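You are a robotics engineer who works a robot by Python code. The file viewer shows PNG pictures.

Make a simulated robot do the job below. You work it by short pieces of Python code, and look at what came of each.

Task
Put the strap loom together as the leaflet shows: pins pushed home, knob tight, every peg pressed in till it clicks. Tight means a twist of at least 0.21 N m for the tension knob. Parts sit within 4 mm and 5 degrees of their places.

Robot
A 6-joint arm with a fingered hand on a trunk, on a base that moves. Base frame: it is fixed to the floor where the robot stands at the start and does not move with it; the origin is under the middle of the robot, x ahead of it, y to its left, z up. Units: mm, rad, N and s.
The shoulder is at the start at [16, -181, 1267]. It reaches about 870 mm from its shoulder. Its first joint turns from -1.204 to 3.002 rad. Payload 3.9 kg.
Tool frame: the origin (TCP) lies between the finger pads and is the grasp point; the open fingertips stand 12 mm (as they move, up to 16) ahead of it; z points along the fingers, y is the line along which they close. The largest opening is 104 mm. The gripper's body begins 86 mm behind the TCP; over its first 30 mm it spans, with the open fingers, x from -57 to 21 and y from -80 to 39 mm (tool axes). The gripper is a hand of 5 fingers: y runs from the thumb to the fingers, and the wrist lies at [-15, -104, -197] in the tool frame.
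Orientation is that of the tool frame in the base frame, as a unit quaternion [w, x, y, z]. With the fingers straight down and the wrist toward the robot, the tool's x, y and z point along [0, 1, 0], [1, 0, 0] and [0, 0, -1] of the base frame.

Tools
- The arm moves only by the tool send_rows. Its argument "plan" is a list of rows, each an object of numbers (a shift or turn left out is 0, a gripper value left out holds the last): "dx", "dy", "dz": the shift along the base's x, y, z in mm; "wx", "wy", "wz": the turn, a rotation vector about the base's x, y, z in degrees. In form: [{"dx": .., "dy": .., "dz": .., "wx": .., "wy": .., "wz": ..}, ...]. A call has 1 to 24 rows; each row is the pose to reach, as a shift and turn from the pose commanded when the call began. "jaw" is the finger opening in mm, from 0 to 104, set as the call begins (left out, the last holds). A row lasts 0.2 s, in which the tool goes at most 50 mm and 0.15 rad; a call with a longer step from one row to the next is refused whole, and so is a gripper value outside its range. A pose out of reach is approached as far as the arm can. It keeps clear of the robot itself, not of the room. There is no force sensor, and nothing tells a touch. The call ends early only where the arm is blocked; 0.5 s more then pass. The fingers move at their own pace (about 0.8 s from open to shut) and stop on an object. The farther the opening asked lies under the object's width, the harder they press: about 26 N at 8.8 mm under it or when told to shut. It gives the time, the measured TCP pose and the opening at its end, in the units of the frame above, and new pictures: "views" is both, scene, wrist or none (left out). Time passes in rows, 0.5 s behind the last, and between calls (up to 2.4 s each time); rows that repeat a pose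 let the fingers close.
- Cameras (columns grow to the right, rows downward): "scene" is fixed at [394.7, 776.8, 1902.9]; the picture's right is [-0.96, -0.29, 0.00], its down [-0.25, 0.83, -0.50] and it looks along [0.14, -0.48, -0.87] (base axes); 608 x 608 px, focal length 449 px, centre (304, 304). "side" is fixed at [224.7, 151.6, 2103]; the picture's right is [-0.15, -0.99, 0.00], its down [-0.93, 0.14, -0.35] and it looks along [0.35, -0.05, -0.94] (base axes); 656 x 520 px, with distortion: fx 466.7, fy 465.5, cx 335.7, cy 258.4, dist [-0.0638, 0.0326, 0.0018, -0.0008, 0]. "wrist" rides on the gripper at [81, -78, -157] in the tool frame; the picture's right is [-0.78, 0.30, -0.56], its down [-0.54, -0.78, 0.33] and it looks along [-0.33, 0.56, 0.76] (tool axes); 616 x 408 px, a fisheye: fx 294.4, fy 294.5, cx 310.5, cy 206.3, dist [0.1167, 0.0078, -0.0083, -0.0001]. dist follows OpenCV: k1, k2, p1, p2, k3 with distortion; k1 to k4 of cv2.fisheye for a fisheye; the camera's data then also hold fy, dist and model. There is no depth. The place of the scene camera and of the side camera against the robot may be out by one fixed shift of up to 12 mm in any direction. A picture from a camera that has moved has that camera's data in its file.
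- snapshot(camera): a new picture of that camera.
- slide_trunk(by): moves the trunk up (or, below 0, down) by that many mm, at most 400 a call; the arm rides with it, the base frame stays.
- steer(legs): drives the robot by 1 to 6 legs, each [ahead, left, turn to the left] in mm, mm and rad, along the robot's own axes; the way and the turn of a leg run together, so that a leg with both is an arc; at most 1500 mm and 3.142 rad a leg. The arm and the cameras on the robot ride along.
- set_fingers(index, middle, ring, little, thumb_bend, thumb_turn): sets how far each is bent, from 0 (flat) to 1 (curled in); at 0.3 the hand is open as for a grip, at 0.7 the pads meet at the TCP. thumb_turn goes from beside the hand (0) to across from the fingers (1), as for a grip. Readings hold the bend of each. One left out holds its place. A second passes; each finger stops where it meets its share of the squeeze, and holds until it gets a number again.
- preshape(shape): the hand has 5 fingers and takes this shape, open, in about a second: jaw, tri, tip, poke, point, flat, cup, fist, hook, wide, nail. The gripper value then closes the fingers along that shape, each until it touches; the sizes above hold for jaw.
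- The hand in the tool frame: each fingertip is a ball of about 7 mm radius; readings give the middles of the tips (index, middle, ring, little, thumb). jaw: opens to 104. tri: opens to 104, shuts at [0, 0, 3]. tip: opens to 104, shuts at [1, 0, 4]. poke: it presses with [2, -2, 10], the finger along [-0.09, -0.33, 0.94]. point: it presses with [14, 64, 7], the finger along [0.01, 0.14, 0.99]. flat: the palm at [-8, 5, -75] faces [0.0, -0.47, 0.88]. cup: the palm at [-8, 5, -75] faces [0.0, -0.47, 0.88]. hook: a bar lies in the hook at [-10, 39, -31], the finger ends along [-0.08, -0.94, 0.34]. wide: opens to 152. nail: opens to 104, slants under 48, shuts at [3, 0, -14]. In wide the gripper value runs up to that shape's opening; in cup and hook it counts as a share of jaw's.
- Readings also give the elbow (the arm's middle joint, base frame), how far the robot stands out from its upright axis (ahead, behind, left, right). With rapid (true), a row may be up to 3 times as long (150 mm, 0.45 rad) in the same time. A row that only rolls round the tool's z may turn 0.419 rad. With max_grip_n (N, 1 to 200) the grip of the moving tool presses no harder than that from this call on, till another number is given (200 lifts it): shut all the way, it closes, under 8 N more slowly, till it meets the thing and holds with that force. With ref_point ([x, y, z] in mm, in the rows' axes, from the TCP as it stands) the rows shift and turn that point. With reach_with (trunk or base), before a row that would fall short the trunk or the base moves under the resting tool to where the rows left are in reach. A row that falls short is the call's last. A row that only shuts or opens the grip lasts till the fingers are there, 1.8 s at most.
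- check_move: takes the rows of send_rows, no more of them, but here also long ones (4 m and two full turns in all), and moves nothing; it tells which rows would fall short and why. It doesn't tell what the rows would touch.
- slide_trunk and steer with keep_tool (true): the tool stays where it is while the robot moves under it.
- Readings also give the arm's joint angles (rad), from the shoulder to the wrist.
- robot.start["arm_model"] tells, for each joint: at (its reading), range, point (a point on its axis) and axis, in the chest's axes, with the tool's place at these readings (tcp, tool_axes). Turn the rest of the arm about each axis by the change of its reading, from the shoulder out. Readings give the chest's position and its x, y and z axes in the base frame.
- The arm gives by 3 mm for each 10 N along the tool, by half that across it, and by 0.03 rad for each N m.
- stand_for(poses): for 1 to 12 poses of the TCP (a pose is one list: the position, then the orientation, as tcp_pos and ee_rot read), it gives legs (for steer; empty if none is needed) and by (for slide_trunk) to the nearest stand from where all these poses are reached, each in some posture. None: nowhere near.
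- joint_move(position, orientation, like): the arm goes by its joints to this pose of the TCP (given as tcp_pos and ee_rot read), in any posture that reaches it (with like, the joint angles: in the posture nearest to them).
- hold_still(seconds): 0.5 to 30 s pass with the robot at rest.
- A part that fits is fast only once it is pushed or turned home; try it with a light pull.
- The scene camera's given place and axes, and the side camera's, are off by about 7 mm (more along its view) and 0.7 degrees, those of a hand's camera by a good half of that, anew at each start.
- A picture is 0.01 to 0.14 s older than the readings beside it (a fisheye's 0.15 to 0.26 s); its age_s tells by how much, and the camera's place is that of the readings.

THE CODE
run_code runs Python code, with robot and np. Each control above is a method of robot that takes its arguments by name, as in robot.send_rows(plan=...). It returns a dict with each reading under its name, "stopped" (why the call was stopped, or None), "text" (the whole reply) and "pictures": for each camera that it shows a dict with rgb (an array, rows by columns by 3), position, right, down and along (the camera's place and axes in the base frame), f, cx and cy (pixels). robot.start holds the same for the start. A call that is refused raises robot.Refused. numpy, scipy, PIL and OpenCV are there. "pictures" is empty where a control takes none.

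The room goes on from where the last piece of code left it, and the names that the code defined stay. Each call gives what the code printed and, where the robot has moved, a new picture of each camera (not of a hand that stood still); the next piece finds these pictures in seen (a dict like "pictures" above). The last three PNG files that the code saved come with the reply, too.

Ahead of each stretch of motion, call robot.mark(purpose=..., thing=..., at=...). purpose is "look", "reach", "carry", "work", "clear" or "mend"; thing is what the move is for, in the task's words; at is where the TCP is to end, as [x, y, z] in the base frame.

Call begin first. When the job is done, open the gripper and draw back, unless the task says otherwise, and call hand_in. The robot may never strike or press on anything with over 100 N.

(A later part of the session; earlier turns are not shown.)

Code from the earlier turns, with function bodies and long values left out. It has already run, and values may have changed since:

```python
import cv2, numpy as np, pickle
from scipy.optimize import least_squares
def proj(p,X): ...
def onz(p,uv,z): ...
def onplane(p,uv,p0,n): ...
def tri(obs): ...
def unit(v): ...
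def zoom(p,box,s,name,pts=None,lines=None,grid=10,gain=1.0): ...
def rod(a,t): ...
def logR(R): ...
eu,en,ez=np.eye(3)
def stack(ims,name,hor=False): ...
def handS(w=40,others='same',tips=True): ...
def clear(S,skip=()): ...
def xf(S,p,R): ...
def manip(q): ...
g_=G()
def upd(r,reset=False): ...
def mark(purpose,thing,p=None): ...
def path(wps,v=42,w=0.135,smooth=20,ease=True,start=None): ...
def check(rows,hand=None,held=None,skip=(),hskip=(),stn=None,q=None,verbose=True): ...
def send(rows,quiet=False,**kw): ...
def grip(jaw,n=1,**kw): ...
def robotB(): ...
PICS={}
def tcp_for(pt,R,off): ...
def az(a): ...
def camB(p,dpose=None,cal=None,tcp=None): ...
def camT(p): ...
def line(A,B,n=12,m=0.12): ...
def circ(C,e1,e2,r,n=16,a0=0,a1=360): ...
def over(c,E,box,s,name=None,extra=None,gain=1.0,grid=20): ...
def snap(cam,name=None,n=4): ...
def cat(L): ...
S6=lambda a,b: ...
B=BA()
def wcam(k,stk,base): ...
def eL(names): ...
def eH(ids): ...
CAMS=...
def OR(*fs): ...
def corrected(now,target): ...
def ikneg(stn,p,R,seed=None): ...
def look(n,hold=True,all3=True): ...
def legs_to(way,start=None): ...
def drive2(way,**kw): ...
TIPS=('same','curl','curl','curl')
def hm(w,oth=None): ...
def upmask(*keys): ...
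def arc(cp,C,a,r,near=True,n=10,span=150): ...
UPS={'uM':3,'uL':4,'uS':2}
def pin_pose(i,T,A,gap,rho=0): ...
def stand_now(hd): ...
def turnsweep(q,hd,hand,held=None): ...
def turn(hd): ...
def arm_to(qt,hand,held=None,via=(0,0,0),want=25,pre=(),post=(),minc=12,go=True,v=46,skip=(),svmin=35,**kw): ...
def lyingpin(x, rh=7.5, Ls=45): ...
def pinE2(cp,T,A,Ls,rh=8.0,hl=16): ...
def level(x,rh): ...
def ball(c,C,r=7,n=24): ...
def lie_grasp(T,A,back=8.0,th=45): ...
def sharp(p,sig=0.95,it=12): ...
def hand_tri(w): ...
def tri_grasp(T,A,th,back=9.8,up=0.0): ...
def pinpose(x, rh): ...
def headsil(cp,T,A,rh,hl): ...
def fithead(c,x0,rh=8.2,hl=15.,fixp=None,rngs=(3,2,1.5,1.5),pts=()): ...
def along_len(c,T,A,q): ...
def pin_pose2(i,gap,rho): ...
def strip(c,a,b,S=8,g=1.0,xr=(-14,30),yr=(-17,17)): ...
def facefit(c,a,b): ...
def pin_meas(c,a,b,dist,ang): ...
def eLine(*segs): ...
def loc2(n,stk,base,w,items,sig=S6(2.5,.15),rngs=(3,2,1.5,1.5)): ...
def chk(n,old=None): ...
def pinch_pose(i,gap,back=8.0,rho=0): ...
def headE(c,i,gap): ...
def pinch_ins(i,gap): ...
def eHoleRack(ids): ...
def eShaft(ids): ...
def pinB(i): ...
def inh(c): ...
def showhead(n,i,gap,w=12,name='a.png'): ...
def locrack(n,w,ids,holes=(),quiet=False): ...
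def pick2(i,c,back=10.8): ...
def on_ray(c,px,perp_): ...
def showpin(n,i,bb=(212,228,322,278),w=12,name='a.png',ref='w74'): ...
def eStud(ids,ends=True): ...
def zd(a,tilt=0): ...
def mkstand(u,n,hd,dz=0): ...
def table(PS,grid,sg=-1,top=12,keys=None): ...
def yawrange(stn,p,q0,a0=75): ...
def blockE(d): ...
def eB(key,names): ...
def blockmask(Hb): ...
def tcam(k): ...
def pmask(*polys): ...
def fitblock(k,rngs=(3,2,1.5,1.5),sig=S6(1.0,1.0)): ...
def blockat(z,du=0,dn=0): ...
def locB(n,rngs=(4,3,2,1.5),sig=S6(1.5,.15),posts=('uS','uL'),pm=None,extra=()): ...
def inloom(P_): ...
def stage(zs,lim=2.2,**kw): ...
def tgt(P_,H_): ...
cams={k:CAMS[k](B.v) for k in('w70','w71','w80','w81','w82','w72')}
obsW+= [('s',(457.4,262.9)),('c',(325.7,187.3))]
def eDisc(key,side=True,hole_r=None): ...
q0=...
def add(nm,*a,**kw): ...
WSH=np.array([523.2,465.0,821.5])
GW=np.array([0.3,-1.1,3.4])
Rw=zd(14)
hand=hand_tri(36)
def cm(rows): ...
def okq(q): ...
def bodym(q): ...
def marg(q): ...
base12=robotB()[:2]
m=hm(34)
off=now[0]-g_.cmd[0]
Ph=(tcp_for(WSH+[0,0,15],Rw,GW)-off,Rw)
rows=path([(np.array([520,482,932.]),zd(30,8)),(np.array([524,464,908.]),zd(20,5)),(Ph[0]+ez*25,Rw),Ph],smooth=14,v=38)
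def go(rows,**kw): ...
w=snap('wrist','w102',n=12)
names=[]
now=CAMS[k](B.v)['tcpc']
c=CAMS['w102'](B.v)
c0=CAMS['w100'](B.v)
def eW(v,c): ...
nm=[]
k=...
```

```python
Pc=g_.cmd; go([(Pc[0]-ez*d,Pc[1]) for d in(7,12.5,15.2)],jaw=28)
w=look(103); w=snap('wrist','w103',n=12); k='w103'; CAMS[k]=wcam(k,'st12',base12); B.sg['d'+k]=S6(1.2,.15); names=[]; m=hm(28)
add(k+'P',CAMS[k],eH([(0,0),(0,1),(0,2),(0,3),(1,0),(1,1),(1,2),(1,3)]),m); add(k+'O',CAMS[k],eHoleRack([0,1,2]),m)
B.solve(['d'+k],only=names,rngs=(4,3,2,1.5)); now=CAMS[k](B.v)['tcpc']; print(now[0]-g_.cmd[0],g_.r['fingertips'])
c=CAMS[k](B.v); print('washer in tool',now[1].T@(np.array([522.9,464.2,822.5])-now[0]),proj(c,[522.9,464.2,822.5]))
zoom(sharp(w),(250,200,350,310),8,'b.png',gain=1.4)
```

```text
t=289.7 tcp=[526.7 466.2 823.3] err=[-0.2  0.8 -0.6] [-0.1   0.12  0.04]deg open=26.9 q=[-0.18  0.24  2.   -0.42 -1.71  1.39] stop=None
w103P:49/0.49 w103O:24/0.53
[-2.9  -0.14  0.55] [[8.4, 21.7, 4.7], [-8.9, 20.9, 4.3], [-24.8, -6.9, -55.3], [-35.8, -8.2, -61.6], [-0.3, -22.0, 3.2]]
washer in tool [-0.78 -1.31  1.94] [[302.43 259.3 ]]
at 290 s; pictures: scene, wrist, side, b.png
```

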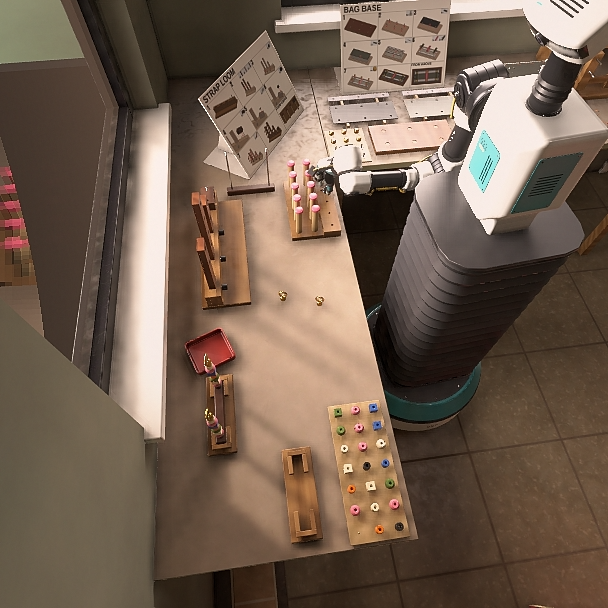

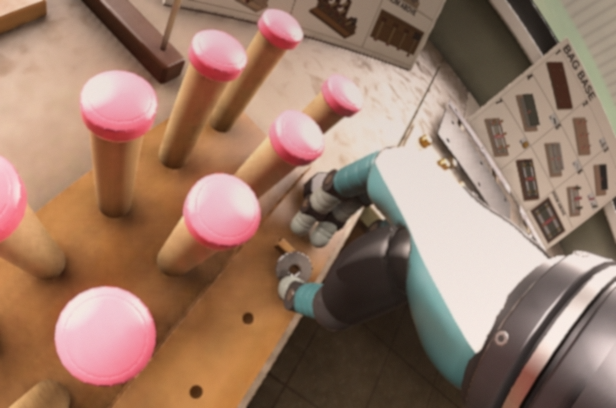

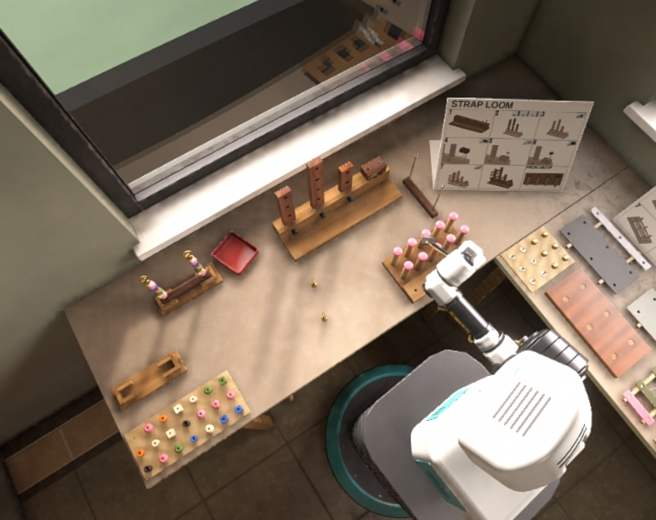

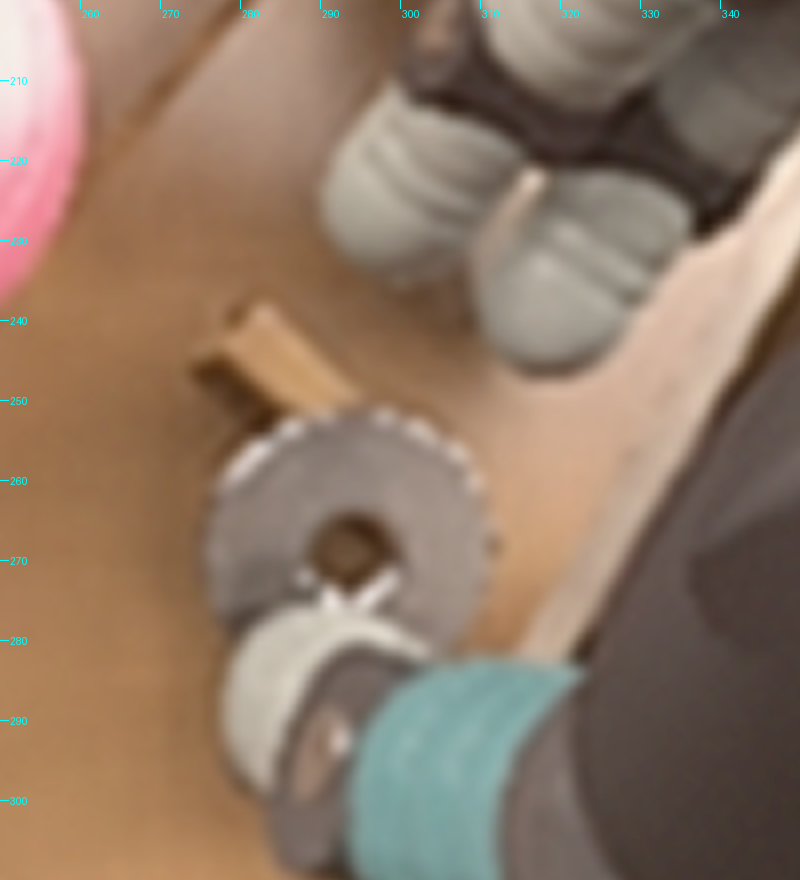

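```python
w=snap('wrist','w103b',n=24); w['tcp']=PICS['w103']['tcp']; c=dict(CAMS['w103'](B.v)); c['rgb']=w['rgb']
print(c['position'],[now[0]+now[1]@np.array(t) for t in np.array(g_.r['fingertips'])[[0,1,4]]])
print('bar top corners',onz(c,[(283,238),(277,243),(295,250),(285,251)],820.4).round(1).tolist())
rim=np.array([(275.5,270),(276.3,263.5),(279.5,257.5),(285,253),(292,251),(298.5,251.3),(305,254.5),(309.5,260),(312,267),(311,274),(308,280),(277.5,277)])
def disc(x):
    nrm=unit([x[3],x[4],1]); e1=unit(np.cross(en,nrm)); e2=np.cross(nrm,e1); return x[:3],nrm,e1,e2
def res(x):
    C,nrm,e1,e2=disc(x); X=onplane(c,rim,C,nrm); r=np.linalg.norm(X-C,axis=1)-12.1
    h=proj(c,C)[0]-np.array([294.0,270.0]); low_=C[2]-2.1*nrm[2]-12*np.hypot(nrm[0],nrm[1])-812.4
    return np.r_[r/0.3,h/0.6,low_/0.3]
for x0 in([517,464,819,-.5,0],[517,464,819,-.3,0.3]):
    o=least_squares(res,x0); print(o.x,np.degrees(np.arctan(np.hypot(*o.x[3:]))),o.cost,o.fun.round(1))
C,nrm,e1,e2=disc(o.x)
over(c,{'a':circ(C,e1,e2,12.1,40),'b':circ(C,e1,e2,4.0,16),'bar':cat([line([520.5,454.3,820.4],[520.3,482,820.4],12,0),line([525.6,454.3,820.4],[525.4,482,820.4],12,0),line([520.5,454.3,812.4],[520.3,482,812.4],12,0)])},(250,220,330,300),11,'b.png',gain=1.4,grid=10)
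```

```text
[429.51 523.91 982.43] [array([542.99, 478.64, 819.48]), array([546.4 , 461.67, 820.  ]), array([502.7 , 459.65, 821.42])]
bar top corners [[525.3, 482.8, 820.4], [519.5, 484.0, 820.4], [525.2, 471.4, 820.4], [519.4, 476.5, 820.4]]
[515.13 463.88 818.95  -0.4    0.11] 22.647098274275244 1.994192487266757 [ 0.   0.4  0.5  0.2 -0.5 -0.1  0.1 -0.1  0.7 -0.3 -0.6 -1.  -0.1 -1.2 -0. ]
[515.13 463.88 818.95  -0.4    0.11] 22.6469362702855 1.9941924875561325 [ 0.   0.4  0.5  0.2 -0.5 -0.1  0.1 -0.1  0.7 -0.3 -0.6 -1.  -0.1 -1.2 -0. ]
at 290 s; pictures: b.png
```

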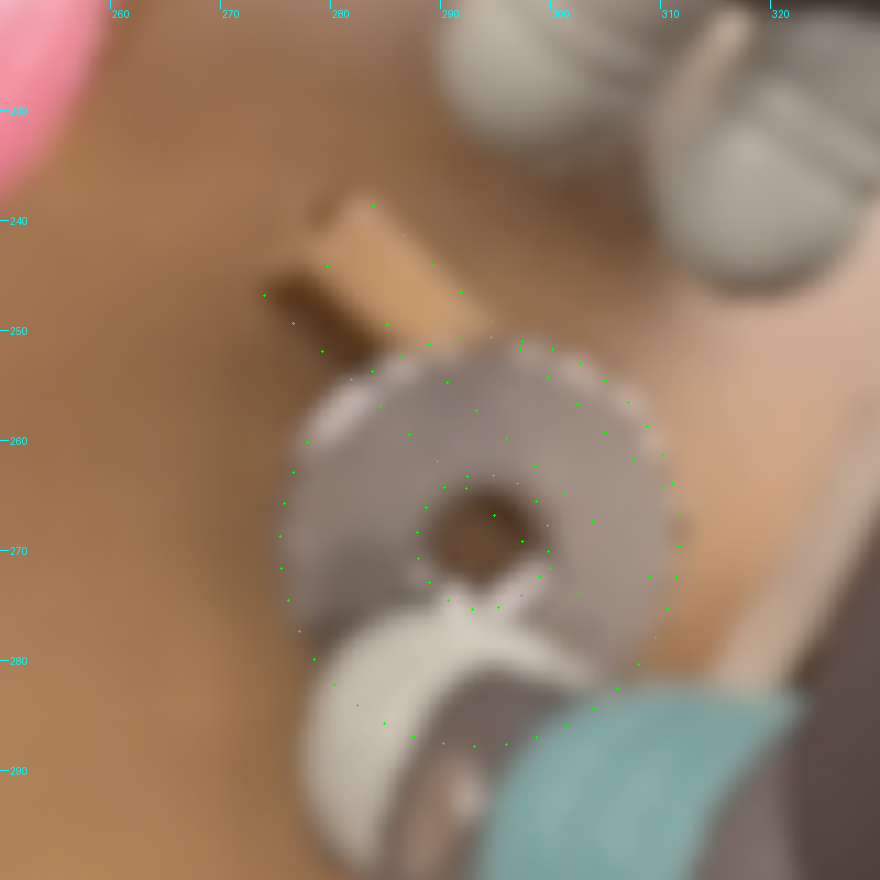

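```python
Pc=g_.cmd; mark('mend','washer',Pc[0]+ez*28)
go([(Pc[0]+ez*d,Pc[1]) for d in(5,15,28)])
w=look(104); w=snap('wrist','w104',n=20); k='w104'; CAMS[k]=wcam(k,'st12',base12); B.sg['d'+k]=S6(1.2,.15); names=[]; m=hm(28)
add(k+'P',CAMS[k],eH([(0,0),(0,1),(0,2),(0,3),(1,0),(1,1),(1,2),(1,3)]),m); add(k+'O',CAMS[k],eHoleRack([0,1,2]),m)
B.solve(['d'+k],only=names,rngs=(4,3,2,1.5)); now=CAMS[k](B.v)['tcpc']; print(now[0]-g_.cmd[0])
zoom(sharp(w),(235,225,325,305),10,'b.png',gain=1.4)
```

```text
t=291.3 tcp=[526.5 468.4 851.6] err=[-0.4  3.  -0.3] [-0.1   0.12  0.04]deg open=27.6 q=[-0.15  0.26  2.07 -0.4  -1.8   1.36] stop=None
w104P:46/0.32 w104O:24/0.42
[-3.01  0.99  1.39]
at 292 s; pictures: scene, wrist, side, b.png
```

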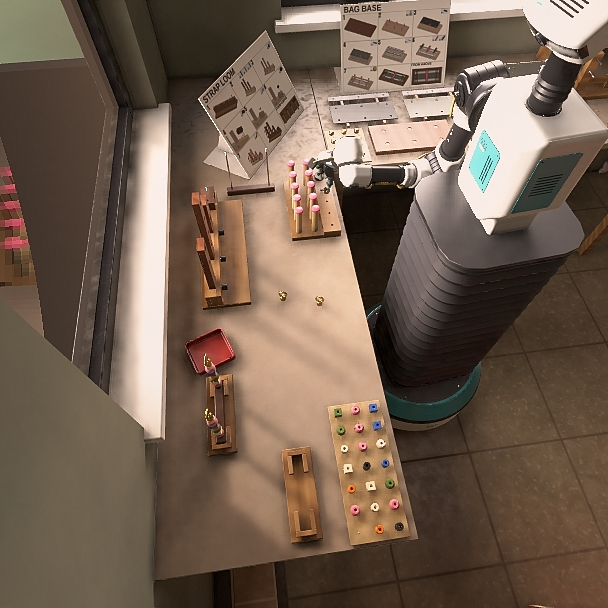

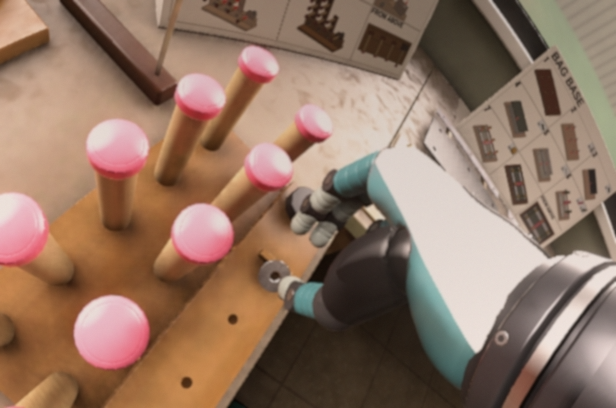

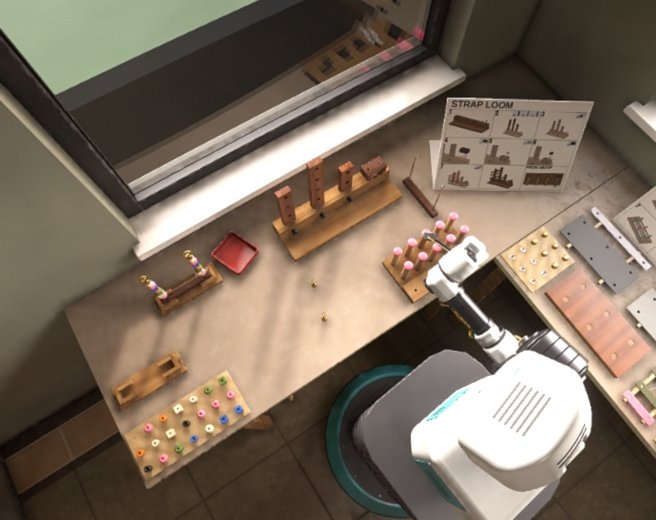

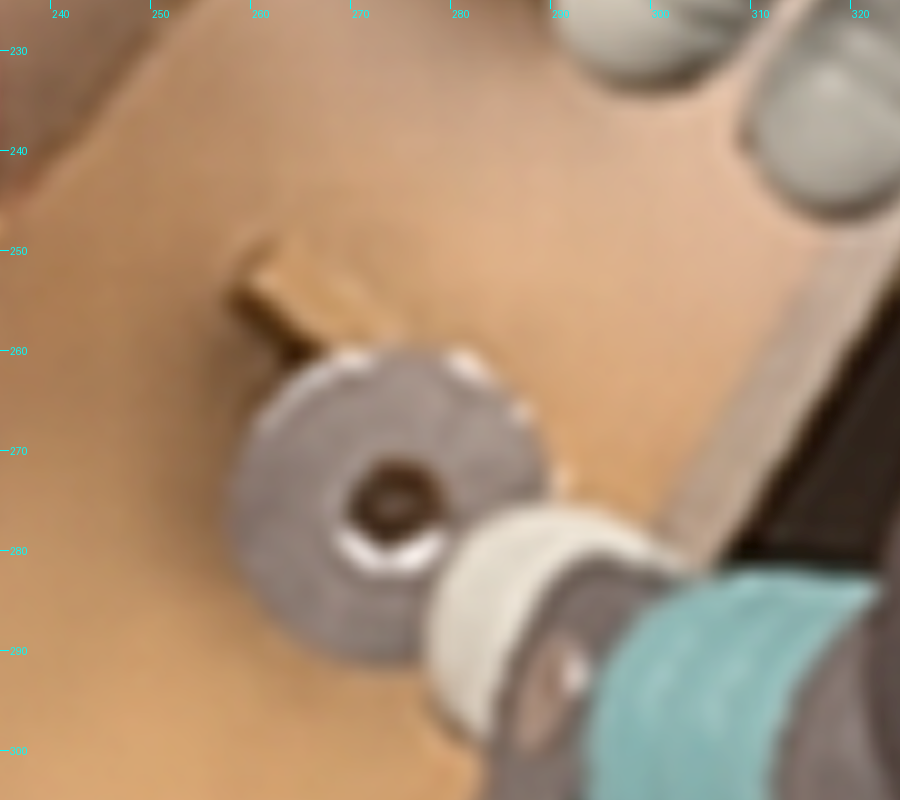

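```python
c4=CAMS['w104'](B.v); ss2=snap('side','s104b',n=20); cs2=snap('scene','c104b',n=20)
def lean(x,ub=520.3,zb=820.4,R_=12.1,th=2.2):
    """x: tilt (deg), n. low edge on the rack, underside on the bar's left edge"""
    t=np.radians(x[0]); d=np.array([np.cos(t),0,np.sin(t)]); nr=np.array([-np.sin(t),0,np.cos(t)])
    E0=np.array([ub-(zb-812.4)/np.tan(t),x[1],812.4]); return E0+d*R_+nr*th,nr,d
rim4=np.array([(257.5,277),(258.8,270.5),(262,265),(267,261),(274,259.3),(281,260),(286.5,264.3),(290,270.5),(259.5,284),(265,289.7),(272,292)])
for nm,cc,rm in(('103',c,rim),('104',c4,rim4)):
    def res(x):
        C,nr,d=lean(x,R_=12.1); X=onplane(cc,rm,C-nr*0.5,nr); return np.linalg.norm(X-C,axis=1)-x[2]
    o=least_squares(res,[27,464,12]); print(nm,o.x,lean(o.x)[0],o.fun.round(1))
xl=o.x; C,nr,d=lean(xl)
E={'a':circ(C,d,en,12.1,36),'b':circ(C,d,en,4.0,12),'bar':cat([line([520.3,454.3,820.4],[520.1,482.5,820.4],10,0),line([525.6,454.3,820.4],[525.4,482.5,820.4],10,0),line([520.3,454.3,812.4],[520.1,482.5,812.4],10,0)])}
stack([over(c4,E,(245,240,300,300),10,None,gain=1.4,grid=10),over(camB(ss2),E,(445,250,470,277),22,None,gain=1.2,grid=10),over(camB(cs2),E,(315,176,335,203),22,None,gain=1.,grid=10)],'b.png',hor=True)
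for a in(95,105,115):
    for z in(0,25,60):
        q=ikneg(g_.stn,np.array([515.5,464,824+z]),zd(a),np.array([-0.6,0.9,2.2,0.2,-1.2,0.5])); print(a,z,None if q is None else (q.round(2),round(marg(q),2),round(manip(q)),clear(xf(handS(34,TIPS),np.array([515.5,464,824+z]),zd(a)),('washer','rack'))))
```

```text
103 [ 27.49 464.13  12.13] [514.64 464.13 819.94] [-0.1  0.2  0.3  0.2 -0.1 -0.1 -0.2 -0.2  0.1  0.1  0.2 -0.4]
104 [ 27.48 464.34  12.25] [514.64 464.34 819.93] [ 0.  -0.1 -0.   0.1 -0.1  0.3 -0.1 -0.1  0.   0.   0. ]
95 0 (array([-0.76,  1.08,  2.13,  0.22, -0.64,  0.9 ]), np.float64(0.38), -22, (5.7, 'pgh03', 13))
95 25 None
95 60 None
105 0 (array([-0.86,  1.26,  2.08,  0.2 , -0.43,  0.94]), np.float64(0.29), -8, (2.9, 'pgh03', 13))
105 25 None
105 60 None
115 0 None
115 25 None
115 60 None
at 292 s; pictures: b.png
```

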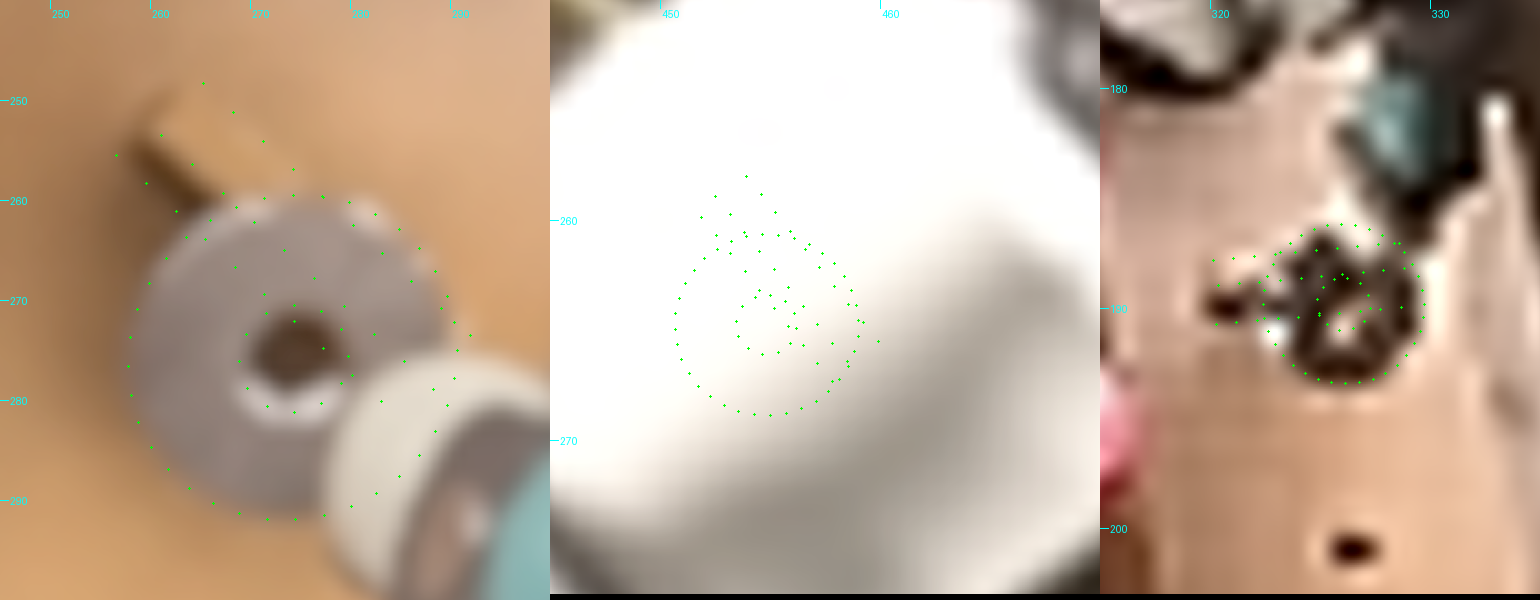

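```python
WC=np.array([515.1,464.3,818.95]); GT=np.array([0.8,-0.5,3.4])
def wpose(a,lam,tl=2.5,dz=0,dn=0):
    R=rod(az(a),-np.radians(lam))@zd(a,tl); return tcp_for(WC+[-0.3,dn,1.9+dz],R,GT),R
print('tool z',wpose(100,27)[1][:,2],'tilt check',zd(100,2.5)[:,2])
htp=handS(36,TIPS)
for hd in(5.5,0,-6,-12,-18):
    stn=stand_now(hd)
    for lam in(-10,0,14,27):
        s=''
        for dz,dn in((0,0),(25,-5),(70,-10),(115,20)):
            P_=wpose(100,lam,2.5,dz,dn); q=ikneg(stn,*P_,np.array([-0.4,0.5,2.1,0.2,-1.0,0.3])); s+=' | '+('none' if q is None else '%.2f %d %d'%(marg(q),manip(q),clear(stn.arm(q))[0]))
            if dz==0: q0=q
        print(hd,lam,s,None if q0 is None else q0.round(2),clear(xf(htp,*wpose(100,lam)),('washer','rack','wbar')))
```

```text
tool z [ 0.44  0.12 -0.89] tilt check [-0.01  0.04 -1.  ]
5.5 -10  | none | none | none | none None (4.3, 'pgh04', 17)
5.5 0  | 0.31 -12 136 | none | none | none [-0.84  1.17  2.08  0.1  -0.48  1.02] (6.6, 'pgh03', 13)
5.5 14  | 0.34 -43 154 | 0.28 -19 174 | none | none [-0.64  0.76  2.17  0.05 -0.84  0.49] (7.1, 'pgh03', 17)
5.5 27  | 0.29 -63 149 | 0.27 -50 155 | 0.13 -23 178 | 0.07 -8 207 [-0.54  0.44  2.16 -0.21 -0.95  0.18] (10.9, 'pgh03', 75)
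0 -10  | 0.44 -48 139 | 0.40 -13 159 | none | none [-0.55  1.    2.07  0.77 -0.61  0.35] (4.3, 'pgh04', 17)
0 0  | 0.38 -53 148 | 0.32 -30 168 | none | none [-0.51  0.83  2.13  0.5  -0.78  0.32] (6.6, 'pgh03', 13)
0 14  | 0.35 -62 144 | 0.27 -48 151 | 0.15 -17 203 | 0.12 -5 220 [-0.44  0.54  2.16  0.17 -0.97  0.12] (7.1, 'pgh03', 17)
0 27  | 0.13 -76 148 | 0.19 -64 151 | 0.15 -45 144 | 0.11 -39 132 [-0.4   0.29  2.14 -0.15 -0.98 -0.1 ] (10.9, 'pgh03', 75)
-6 -10  | 0.47 -68 140 | 0.40 -58 159 | 0.29 -24 195 | 0.28 -25 214 [-0.29  0.74  2.04  0.84 -0.93  0.04] (4.3, 'pgh04', 17)
-6 0  | 0.42 -68 137 | 0.34 -57 145 | 0.23 -34 188 | 0.21 -33 178 [-0.29  0.59  2.1   0.57 -1.02  0.  ] (6.6, 'pgh03', 13)
-6 14  | 0.36 -72 144 | 0.30 -62 140 | 0.18 -45 138 | 0.17 -42 129 [-0.28  0.35  2.13  0.2  -1.09 -0.17] (7.1, 'pgh03', 17)
-6 27  | -0.08 -83 141 | -0.05 -74 158 | 0.05 -59 169 | 0.18 -55 165 [-0.28  0.13  2.1  -0.12 -1.02 -0.35] (10.9, 'pgh03', 75)
-12 -10  | 0.53 -76 132 | 0.45 -70 132 | 0.34 -56 143 | 0.34 -55 137 [-0.11  0.52  1.99  0.8  -1.15 -0.15] (4.3, 'pgh04', 17)
-12 0  | 0.47 -75 136 | 0.39 -68 133 | 0.28 -54 133 | 0.28 -53 130 [-0.12  0.39  2.04  0.55 -1.19 -0.21] (6.6, 'pgh03', 13)
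-12 14  | 0.16 -79 149 | 0.22 -71 164 | 0.24 -57 152 | 0.24 -55 153 [-0.15  0.18  2.08  0.2  -1.18 -0.39] (7.1, 'pgh03', 17)
-12 27  | -0.26 -85 137 | -0.25 -80 156 | -0.19 -68 189 | -0.04 -65 207 [-0.18 -0.01  2.06 -0.1  -1.05 -0.55] (10.9, 'pgh03', 75)
-18 -10  | 0.60 -83 138 | 0.52 -78 135 | 0.41 -68 131 | 0.42 -68 133 [ 0.03  0.33  1.92  0.73 -1.31 -0.3 ] (4.3, 'pgh04', 17)
-18 0  | 0.42 -82 150 | 0.46 -75 152 | 0.35 -64 143 | 0.36 -63 146 [ 0.    0.21  1.98  0.49 -1.31 -0.39] (6.6, 'pgh03', 13)
-18 14  | -0.02 -84 147 | 0.01 -78 167 | 0.10 -66 194 | 0.15 -65 198 [-0.05  0.03  2.02  0.17 -1.24 -0.57] (7.1, 'pgh03', 17)
-18 27  | -0.43 -87 136 | -0.43 -83 155 | -0.41 -73 191 | -0.32 -72 211 [-0.1  -0.14  2.01 -0.1  -1.07 -0.73] (10.9, 'pgh03', 75)
at 292 s; pictures: none, as the robot has not moved
```

```python
nrW=np.array([-np.sin(np.radians(27.5)),0,np.cos(np.radians(27.5))])
def wpose(a=98,lam=27,tl=1.4,dz=0,dn=0):
    R=rod(az(a),-np.radians(lam))@zd(a,tl); return tcp_for(WC+nrW*1.45+np.array([-0.25*dz,dn,dz]),R,GT),R
off=now[0]-g_.cmd[0]; Pw=wpose(dz=14); Pw=(Pw[0]-off,Pw[1]); htp=handS(38,TIPS)
qw=ikneg(g_.stn,*wpose(dz=26,dn=-6),np.array([-0.54,0.44,2.16,-0.21,-0.95,0.18]))
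rows=arm_to(qw,htp,via=(0,-25,0),want=16,post=[Pw],go=False,skip=('washer','wbar'),v=40); print(np.array([p for p,R in rows]).round(0).tolist()); print([clear(xf(htp,*r))[:2] for r in rows]); print(cm(rows))
print(clear(xf(handS(104,TIPS),*g_.cmd)))
```

```text
rows=12 ikerr=0.0 marg=0.26 sv=-70..-56 dq=0.13 arm=(97.1, 'pgh00', 0) hand=(11.7, 'pgh03', 77, 11) held=(1000000000.0,) qend=[-0.52  0.43  2.2  -0.21 -1.04  0.18]
[[528.0, 463.0, 851.0], [528.0, 459.0, 851.0], [528.0, 456.0, 851.0], [527.0, 454.0, 851.0], [526.0, 452.0, 851.0], [523.0, 451.0, 851.0], [521.0, 451.0, 851.0], [518.0, 451.0, 851.0], [515.0, 453.0, 851.0], [511.0, 455.0, 850.0], [508.0, 458.0, 850.0], [513.0, 464.0, 836.0]]
[(17.1, 'knob'), (17.6, 'knob'), (19.2, 'knob'), (20.4, 'washer'), (19.2, 'washer'), (17.8, 'pgh03'), (16.6, 'pgh03'), (17.5, 'washer'), (17.3, 'washer'), (18.2, 'washer'), (16.1, 'pgh02'), (11.3, 'washer')]
every row is in reach
fingertips at the last pose, as now bent (base frame): [[649.0, -259.0, 829.0], [657.0, -272.0, 837.0], [626.0, -277.0, 896.0], [628.0, -284.0, 907.0], [617.0, -288.0, 833.0]]
(14.3, 'knob', 93)
at 292 s; pictures: scene, wrist, side
```

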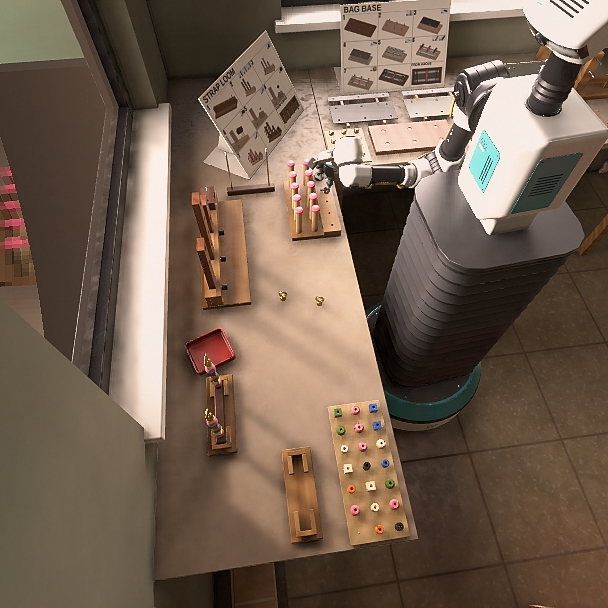

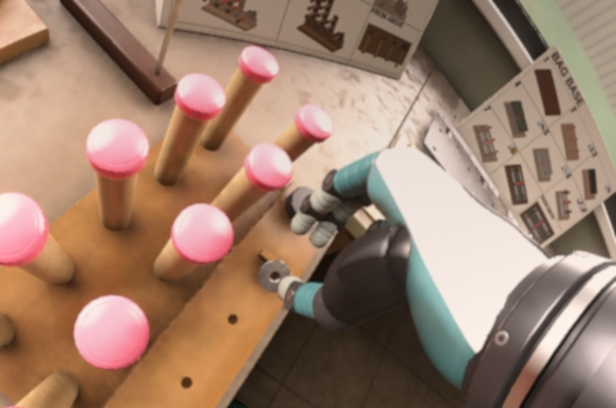

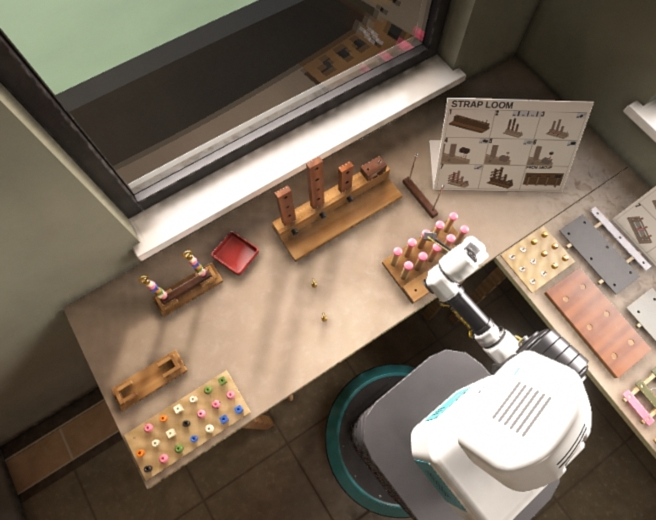

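```python
mark('mend','washer',wpose()[0]); upd(robot.preshape(shape='tip')); HOTH=TIPS
send(rows,jaw=38)
def locR(n,wd,ids=((0,0),(0,1),(0,2),(0,3),(1,0),(1,1),(1,2),(1,3)),holes=(0,1,2),sig=S6(1.2,.15),stk='st12',base=None,nav=14,loom=False,hold=True):
    if hold: look(n)
    w=snap('wrist','w%d'%n,n=nav); k='w%d'%n; CAMS[k]=wcam(k,stk,base or base12); B.sg['d'+k]=sig; names=[]; m=hm(wd)
    def add(nm,*a,**kw): B.obs=[o for o in B.obs if o['name']!=nm]; B.add(nm,*a,**kw); names.append(nm)
    if ids: add(k+'P',CAMS[k],eH(list(ids)),m,w=0.6)
    if holes: add(k+'O',CAMS[k],eHoleRack(list(holes)),m)
    if loom: add(k+'L',CAMS[k],eL(['bf','pf','pfb','pr','br']),OR(m,*upmask(*UPS)))
    B.solve(['d'+k],only=names,rngs=(4,3,2,1.5)); c=CAMS[k](B.v); now=c['tcpc']; print(k,now[0].round(1),'-cmd',(now[0]-g_.cmd[0]).round(2),np.degrees(logR(now[1]@g_.cmd[1].T)).round(2),'sd',B.sd['d'+k][:3].round(2)); return c,now,names
c5,now,names=locR(105,38); print(g_.r['fingertips'])
B.draw(names,(0,0,400,408),2.4,'a.png',gain=1.2)
over(c5,E,(250,205,335,300),9,'b.png',gain=1.4,grid=10)
```

```text
t=295.7 tcp=[513.5 464.  837.1] err=[0.4 0.4 0.9] [-0.02  0.36  0.21]deg open=37.6 q=[-0.51  0.42  2.21 -0.21 -1.05  0.16] stop=None
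w105P:24/0.43 w105O:36/0.29
w105 [510.2 464.5 837.1] -cmd [-2.89  0.86  0.83] [-0.08  0.33  0.04] sd [0.13 0.25 0.28]
[[0.2, 26.3, 4.6], [-9.8, -3.8, -46.3], [-24.8, -6.9, -55.3], [-35.8, -8.2, -61.6], [-0.3, -27.0, 2.7]]
at 296 s; pictures: scene, wrist, side, a.png, b.png
```

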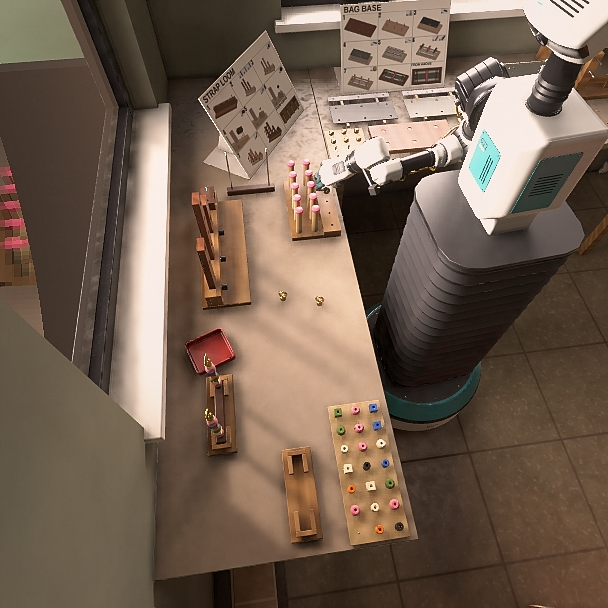

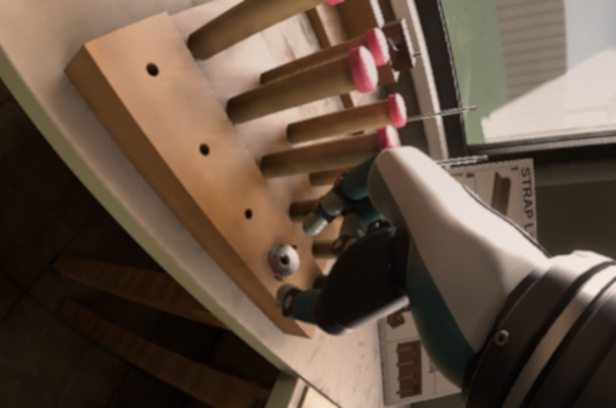

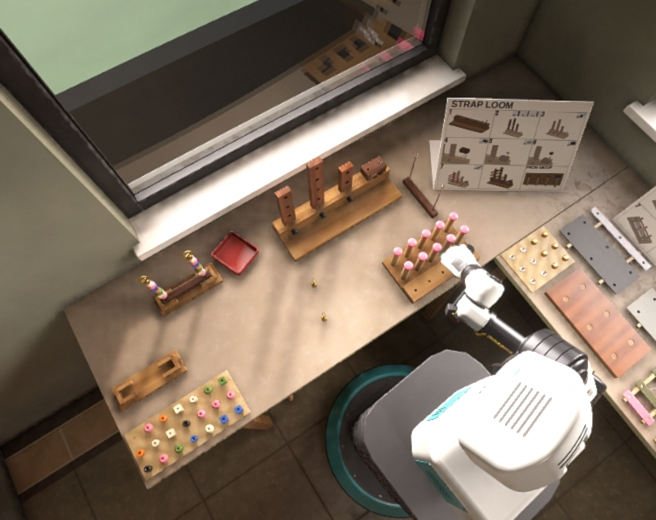

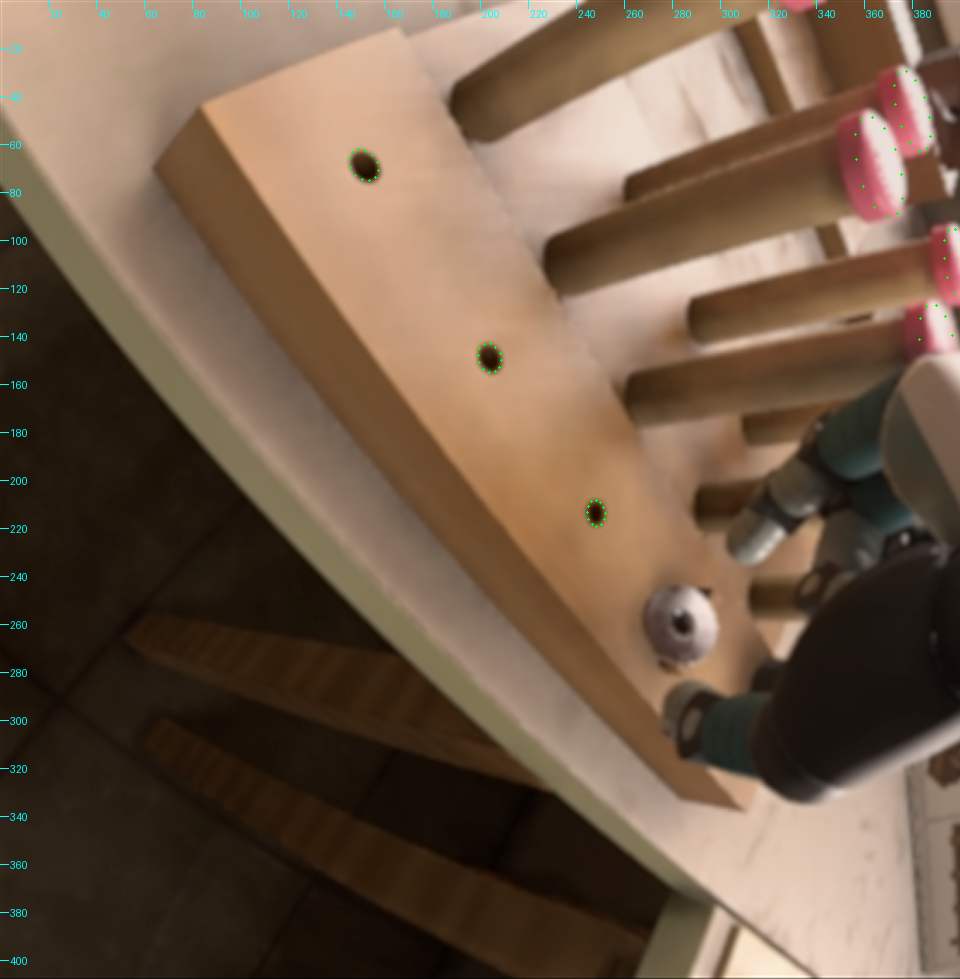

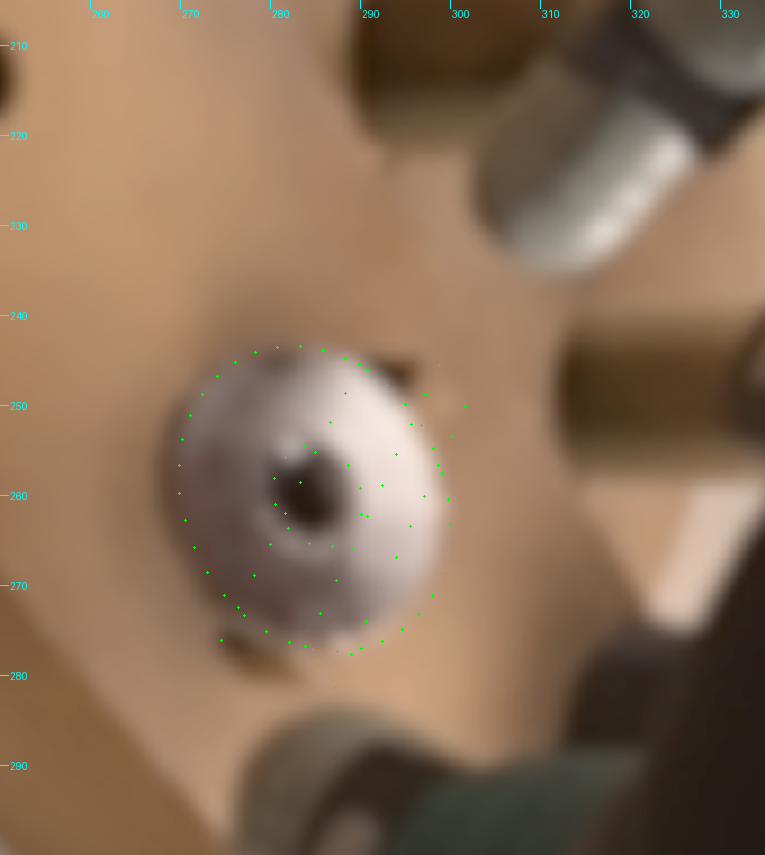

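```python
WC=np.array([515.0,464.3,818.7])
Pg=corrected(now,wpose()); Pc=g_.cmd
rows=[(Pc[0]+(Pg[0]-Pc[0])*t,Pg[1]) for t in(.45,.82,1)]; c_=check(rows,htp,skip=('washer','wbar','rack'))
go(rows); c6,now,names=locR(106,38)
tips=np.array(g_.r['fingertips'])[[0,4]]@now[1].T+now[0]; print(tips, 'washer mid in tool',now[1].T@(WC-now[0]))
over(c6,E,(255,205,340,300),9,'b.png',gain=1.4,grid=10)
```

```text
rows=3 ikerr=0.0 marg=0.25 sv=-68..-65 dq=0.03 arm=(148.0, 'bench2', 0) hand=(10.4, 'pgh03', 75, 1) held=(1000000000.0,) qend=[-0.51  0.4   2.15 -0.23 -1.    0.17]
t=297.2 tcp=[515.8 466.1 822.2] err=[-0.6  2.4 -0.4] [-0.08  0.25  0.28]deg open=37.6 q=[-0.51  0.4   2.16 -0.23 -1.01  0.16] stop=None
w106P:26/0.36 w106O:36/0.36
w106 [513.6 464.7 823.5] -cmd [-2.78  0.95  0.95] [-0.19  0.17  0.14] sd [0.11 0.26 0.25]
[[511.45 491.05 819.85]
 [519.14 438.28 820.73]] washer mid in tool [ 0.98 -0.69  4.9 ]
at 298 s; pictures: scene, wrist, side, b.png
```

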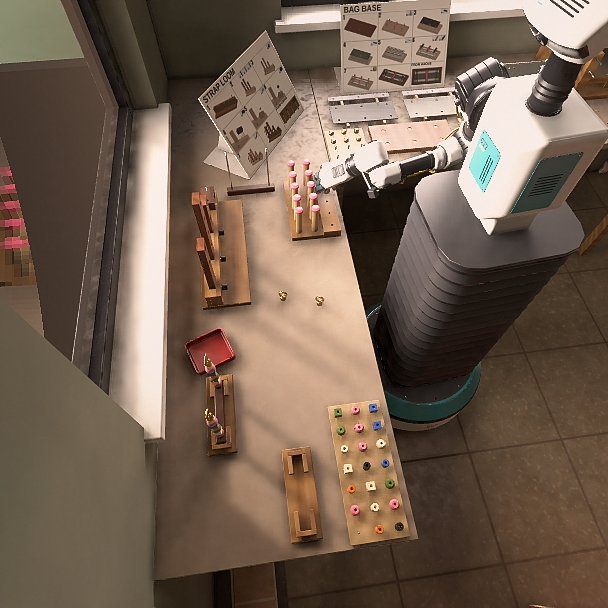

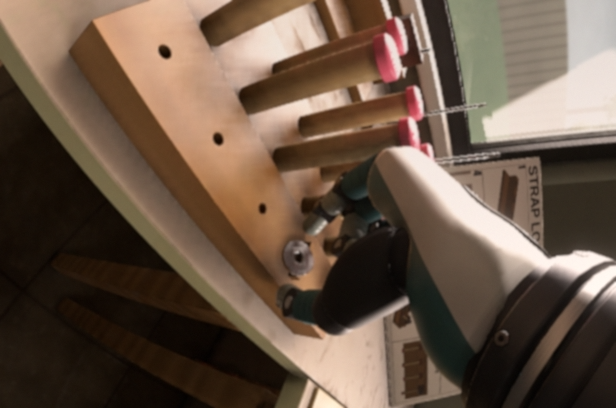

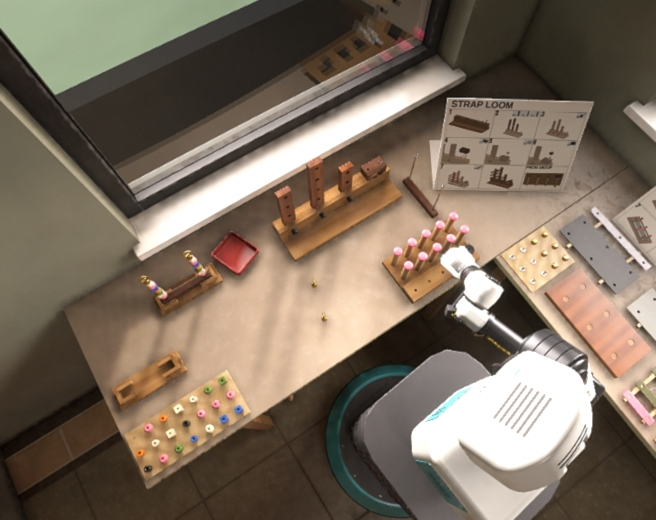

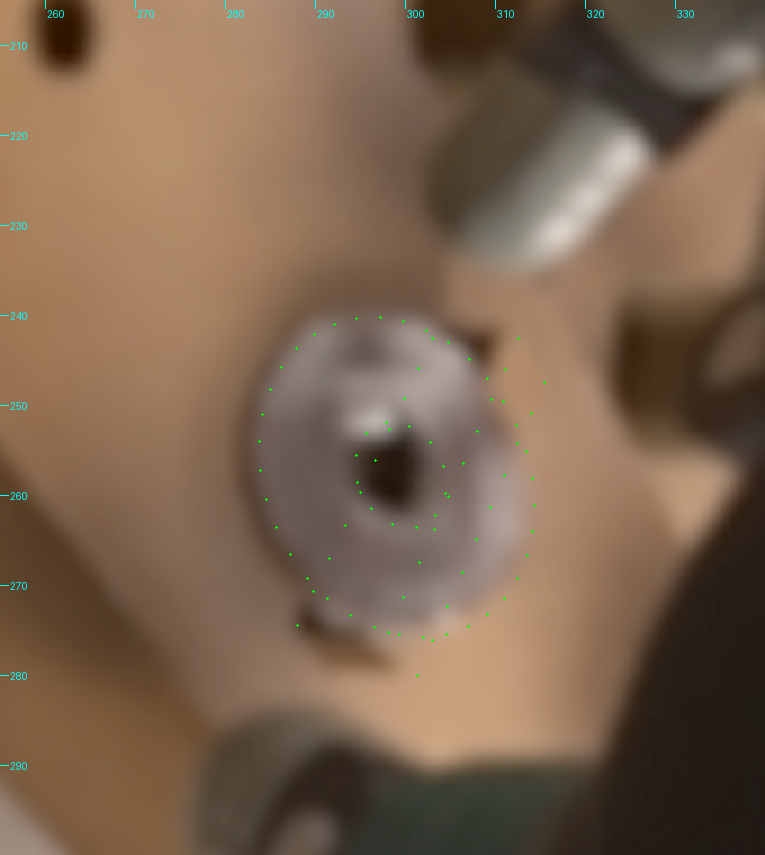

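```python
grip(0,max_grip_n=5); print(g_.r['fingertips'])
c7,now,names=locR(107,22)
over(c7,E,(255,205,340,300),9,'b.png',gain=1.4,grid=10)
```

```text
t=299.1 tcp=[514.2 465.4 824.1] err=[-2.1  1.7  1.5] [0.01 0.18 0.19]deg open=19.6 q=[-0.51  0.4   2.16 -0.23 -1.01  0.16] stop=None
[[1.4, 15.1, 3.5], [-9.3, -4.0, -49.2], [-24.7, -7.4, -58.5], [-36.1, -7.8, -64.1], [0.5, -15.7, 2.9]]
w107P:26/0.42 w107O:36/0.33
w107 [512.7 464.3 825.2] -cmd [-3.68  0.57  2.64] [-0.06  0.17  0.17] sd [0.12 0.26 0.25]
at 300 s; pictures: scene, wrist, side, b.png
```

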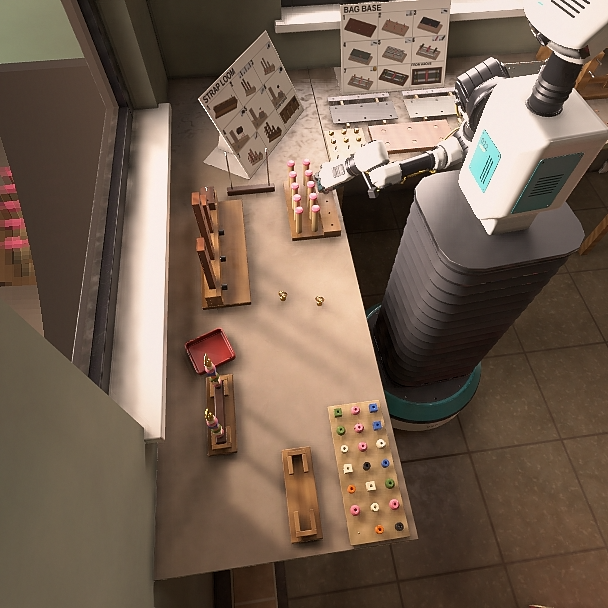

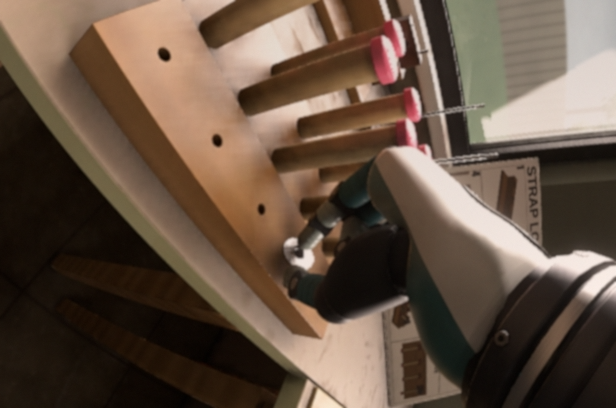

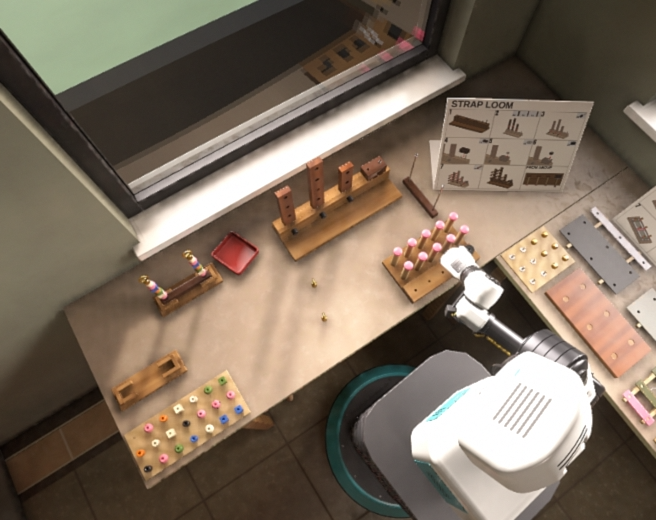

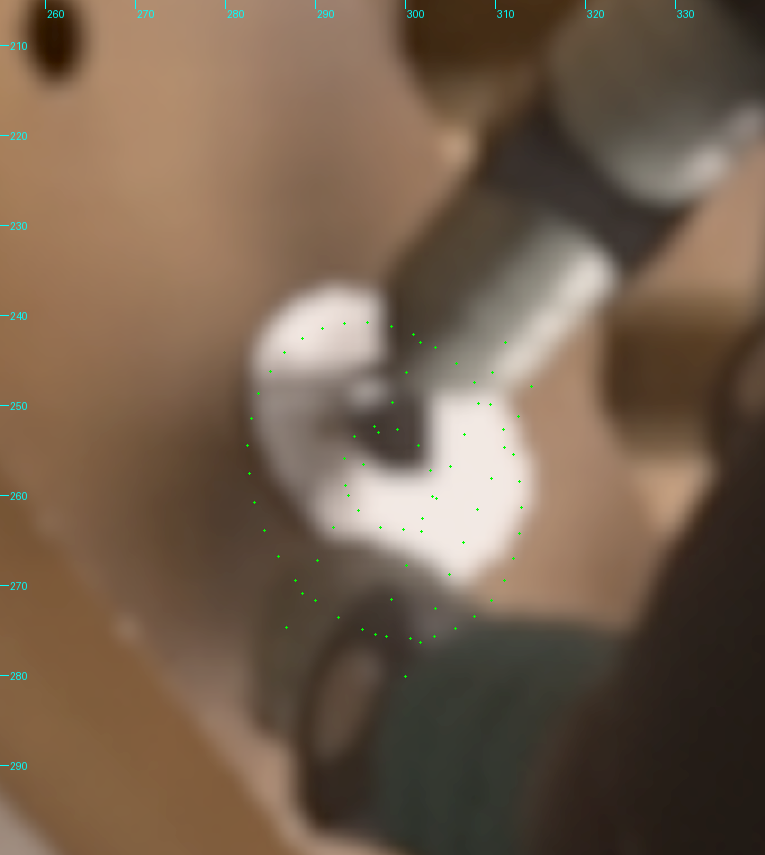

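```python
w=PICS['w107']; ct=camT(w)
tp=np.array(g_.r['fingertips'])[[0,4]]; print(proj(ct,tp))
ims=[zoom(sharp(w),(270,222,330,292),12,None,gain=1.8,grid=5)]
rim7=np.array([(296.5,237.2),(292,236.7),(287,238.7),(283.8,242.5),(282.7,248),(283.5,254),(286.3,259.7),(290,264),(312,250.5),(314,256),(313.6,262),(310.8,267),(306.5,270)])
def res(x):
    C,nr_,e1,e2=disc(x); X=onplane(c7,rim7,C-nr_*0.9,nr_); r=np.linalg.norm(X-C+nr_*.9,axis=1)-12.3
    return np.r_[r/0.3]
for x0 in([515,468,820,-.5,0.3],[515,468,820,-.5,-0.3],[515,468,820,-.2,0.5],[515,468,820,-.9,0.0]):
    o=least_squares(res,x0); C,nr_,e1,e2=disc(o.x); print(o.x,o.cost,'tool',now[1].T@(C-now[0]),now[1].T@nr_,'low',C[2]-2.1*nr_[2]-12*np.hypot(nr_[0],nr_[1]))
C,nr_,e1,e2=disc(least_squares(res,[515,468,820,-.5,0.3]).x)
sph=lambda T,r: circ(T,unit(np.cross(T-c7['position'],ez)),unit(np.cross(np.cross(T-c7['position'],ez),T-c7['position'])),r,24)
tw=tp@now[1].T+now[0]; print(tw)
ims.append(over(c7,{'a':circ(C,e1,e2,12.1,40),'b':circ(C,e1,e2,4,14),'i':sph(tw[0],7),'t':sph(tw[1],7)},(270,222,330,292),12,None,gain=1.8,grid=5)); stack(ims,'b.png',hor=True)
```

```text
[[306.88 239.69]
 [295.   276.72]]
[511.14 466.33 821.8   -0.63   0.19] 0.6254526027837534 tool [2.64 2.16 2.53] [ 0.07  0.26 -0.96] low 813.416765652274
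[511.14 466.33 821.8   -0.63   0.19] 0.6254526027835259 tool [2.64 2.16 2.53] [ 0.07  0.26 -0.96] low 813.4167658006761
[511.14 466.33 821.8   -0.63   0.19] 0.625452602783687 tool [2.64 2.16 2.53] [ 0.07  0.26 -0.96] low 813.416765734086
[511.14 466.33 821.8   -0.63   0.19] 0.6254526027834929 tool [2.64 2.16 2.53] [ 0.07  0.26 -0.96] low 813.4167657550536
[[511.33 477.82 822.74]
 [515.94 450.28 822.98]]
at 300 s; pictures: b.png
```

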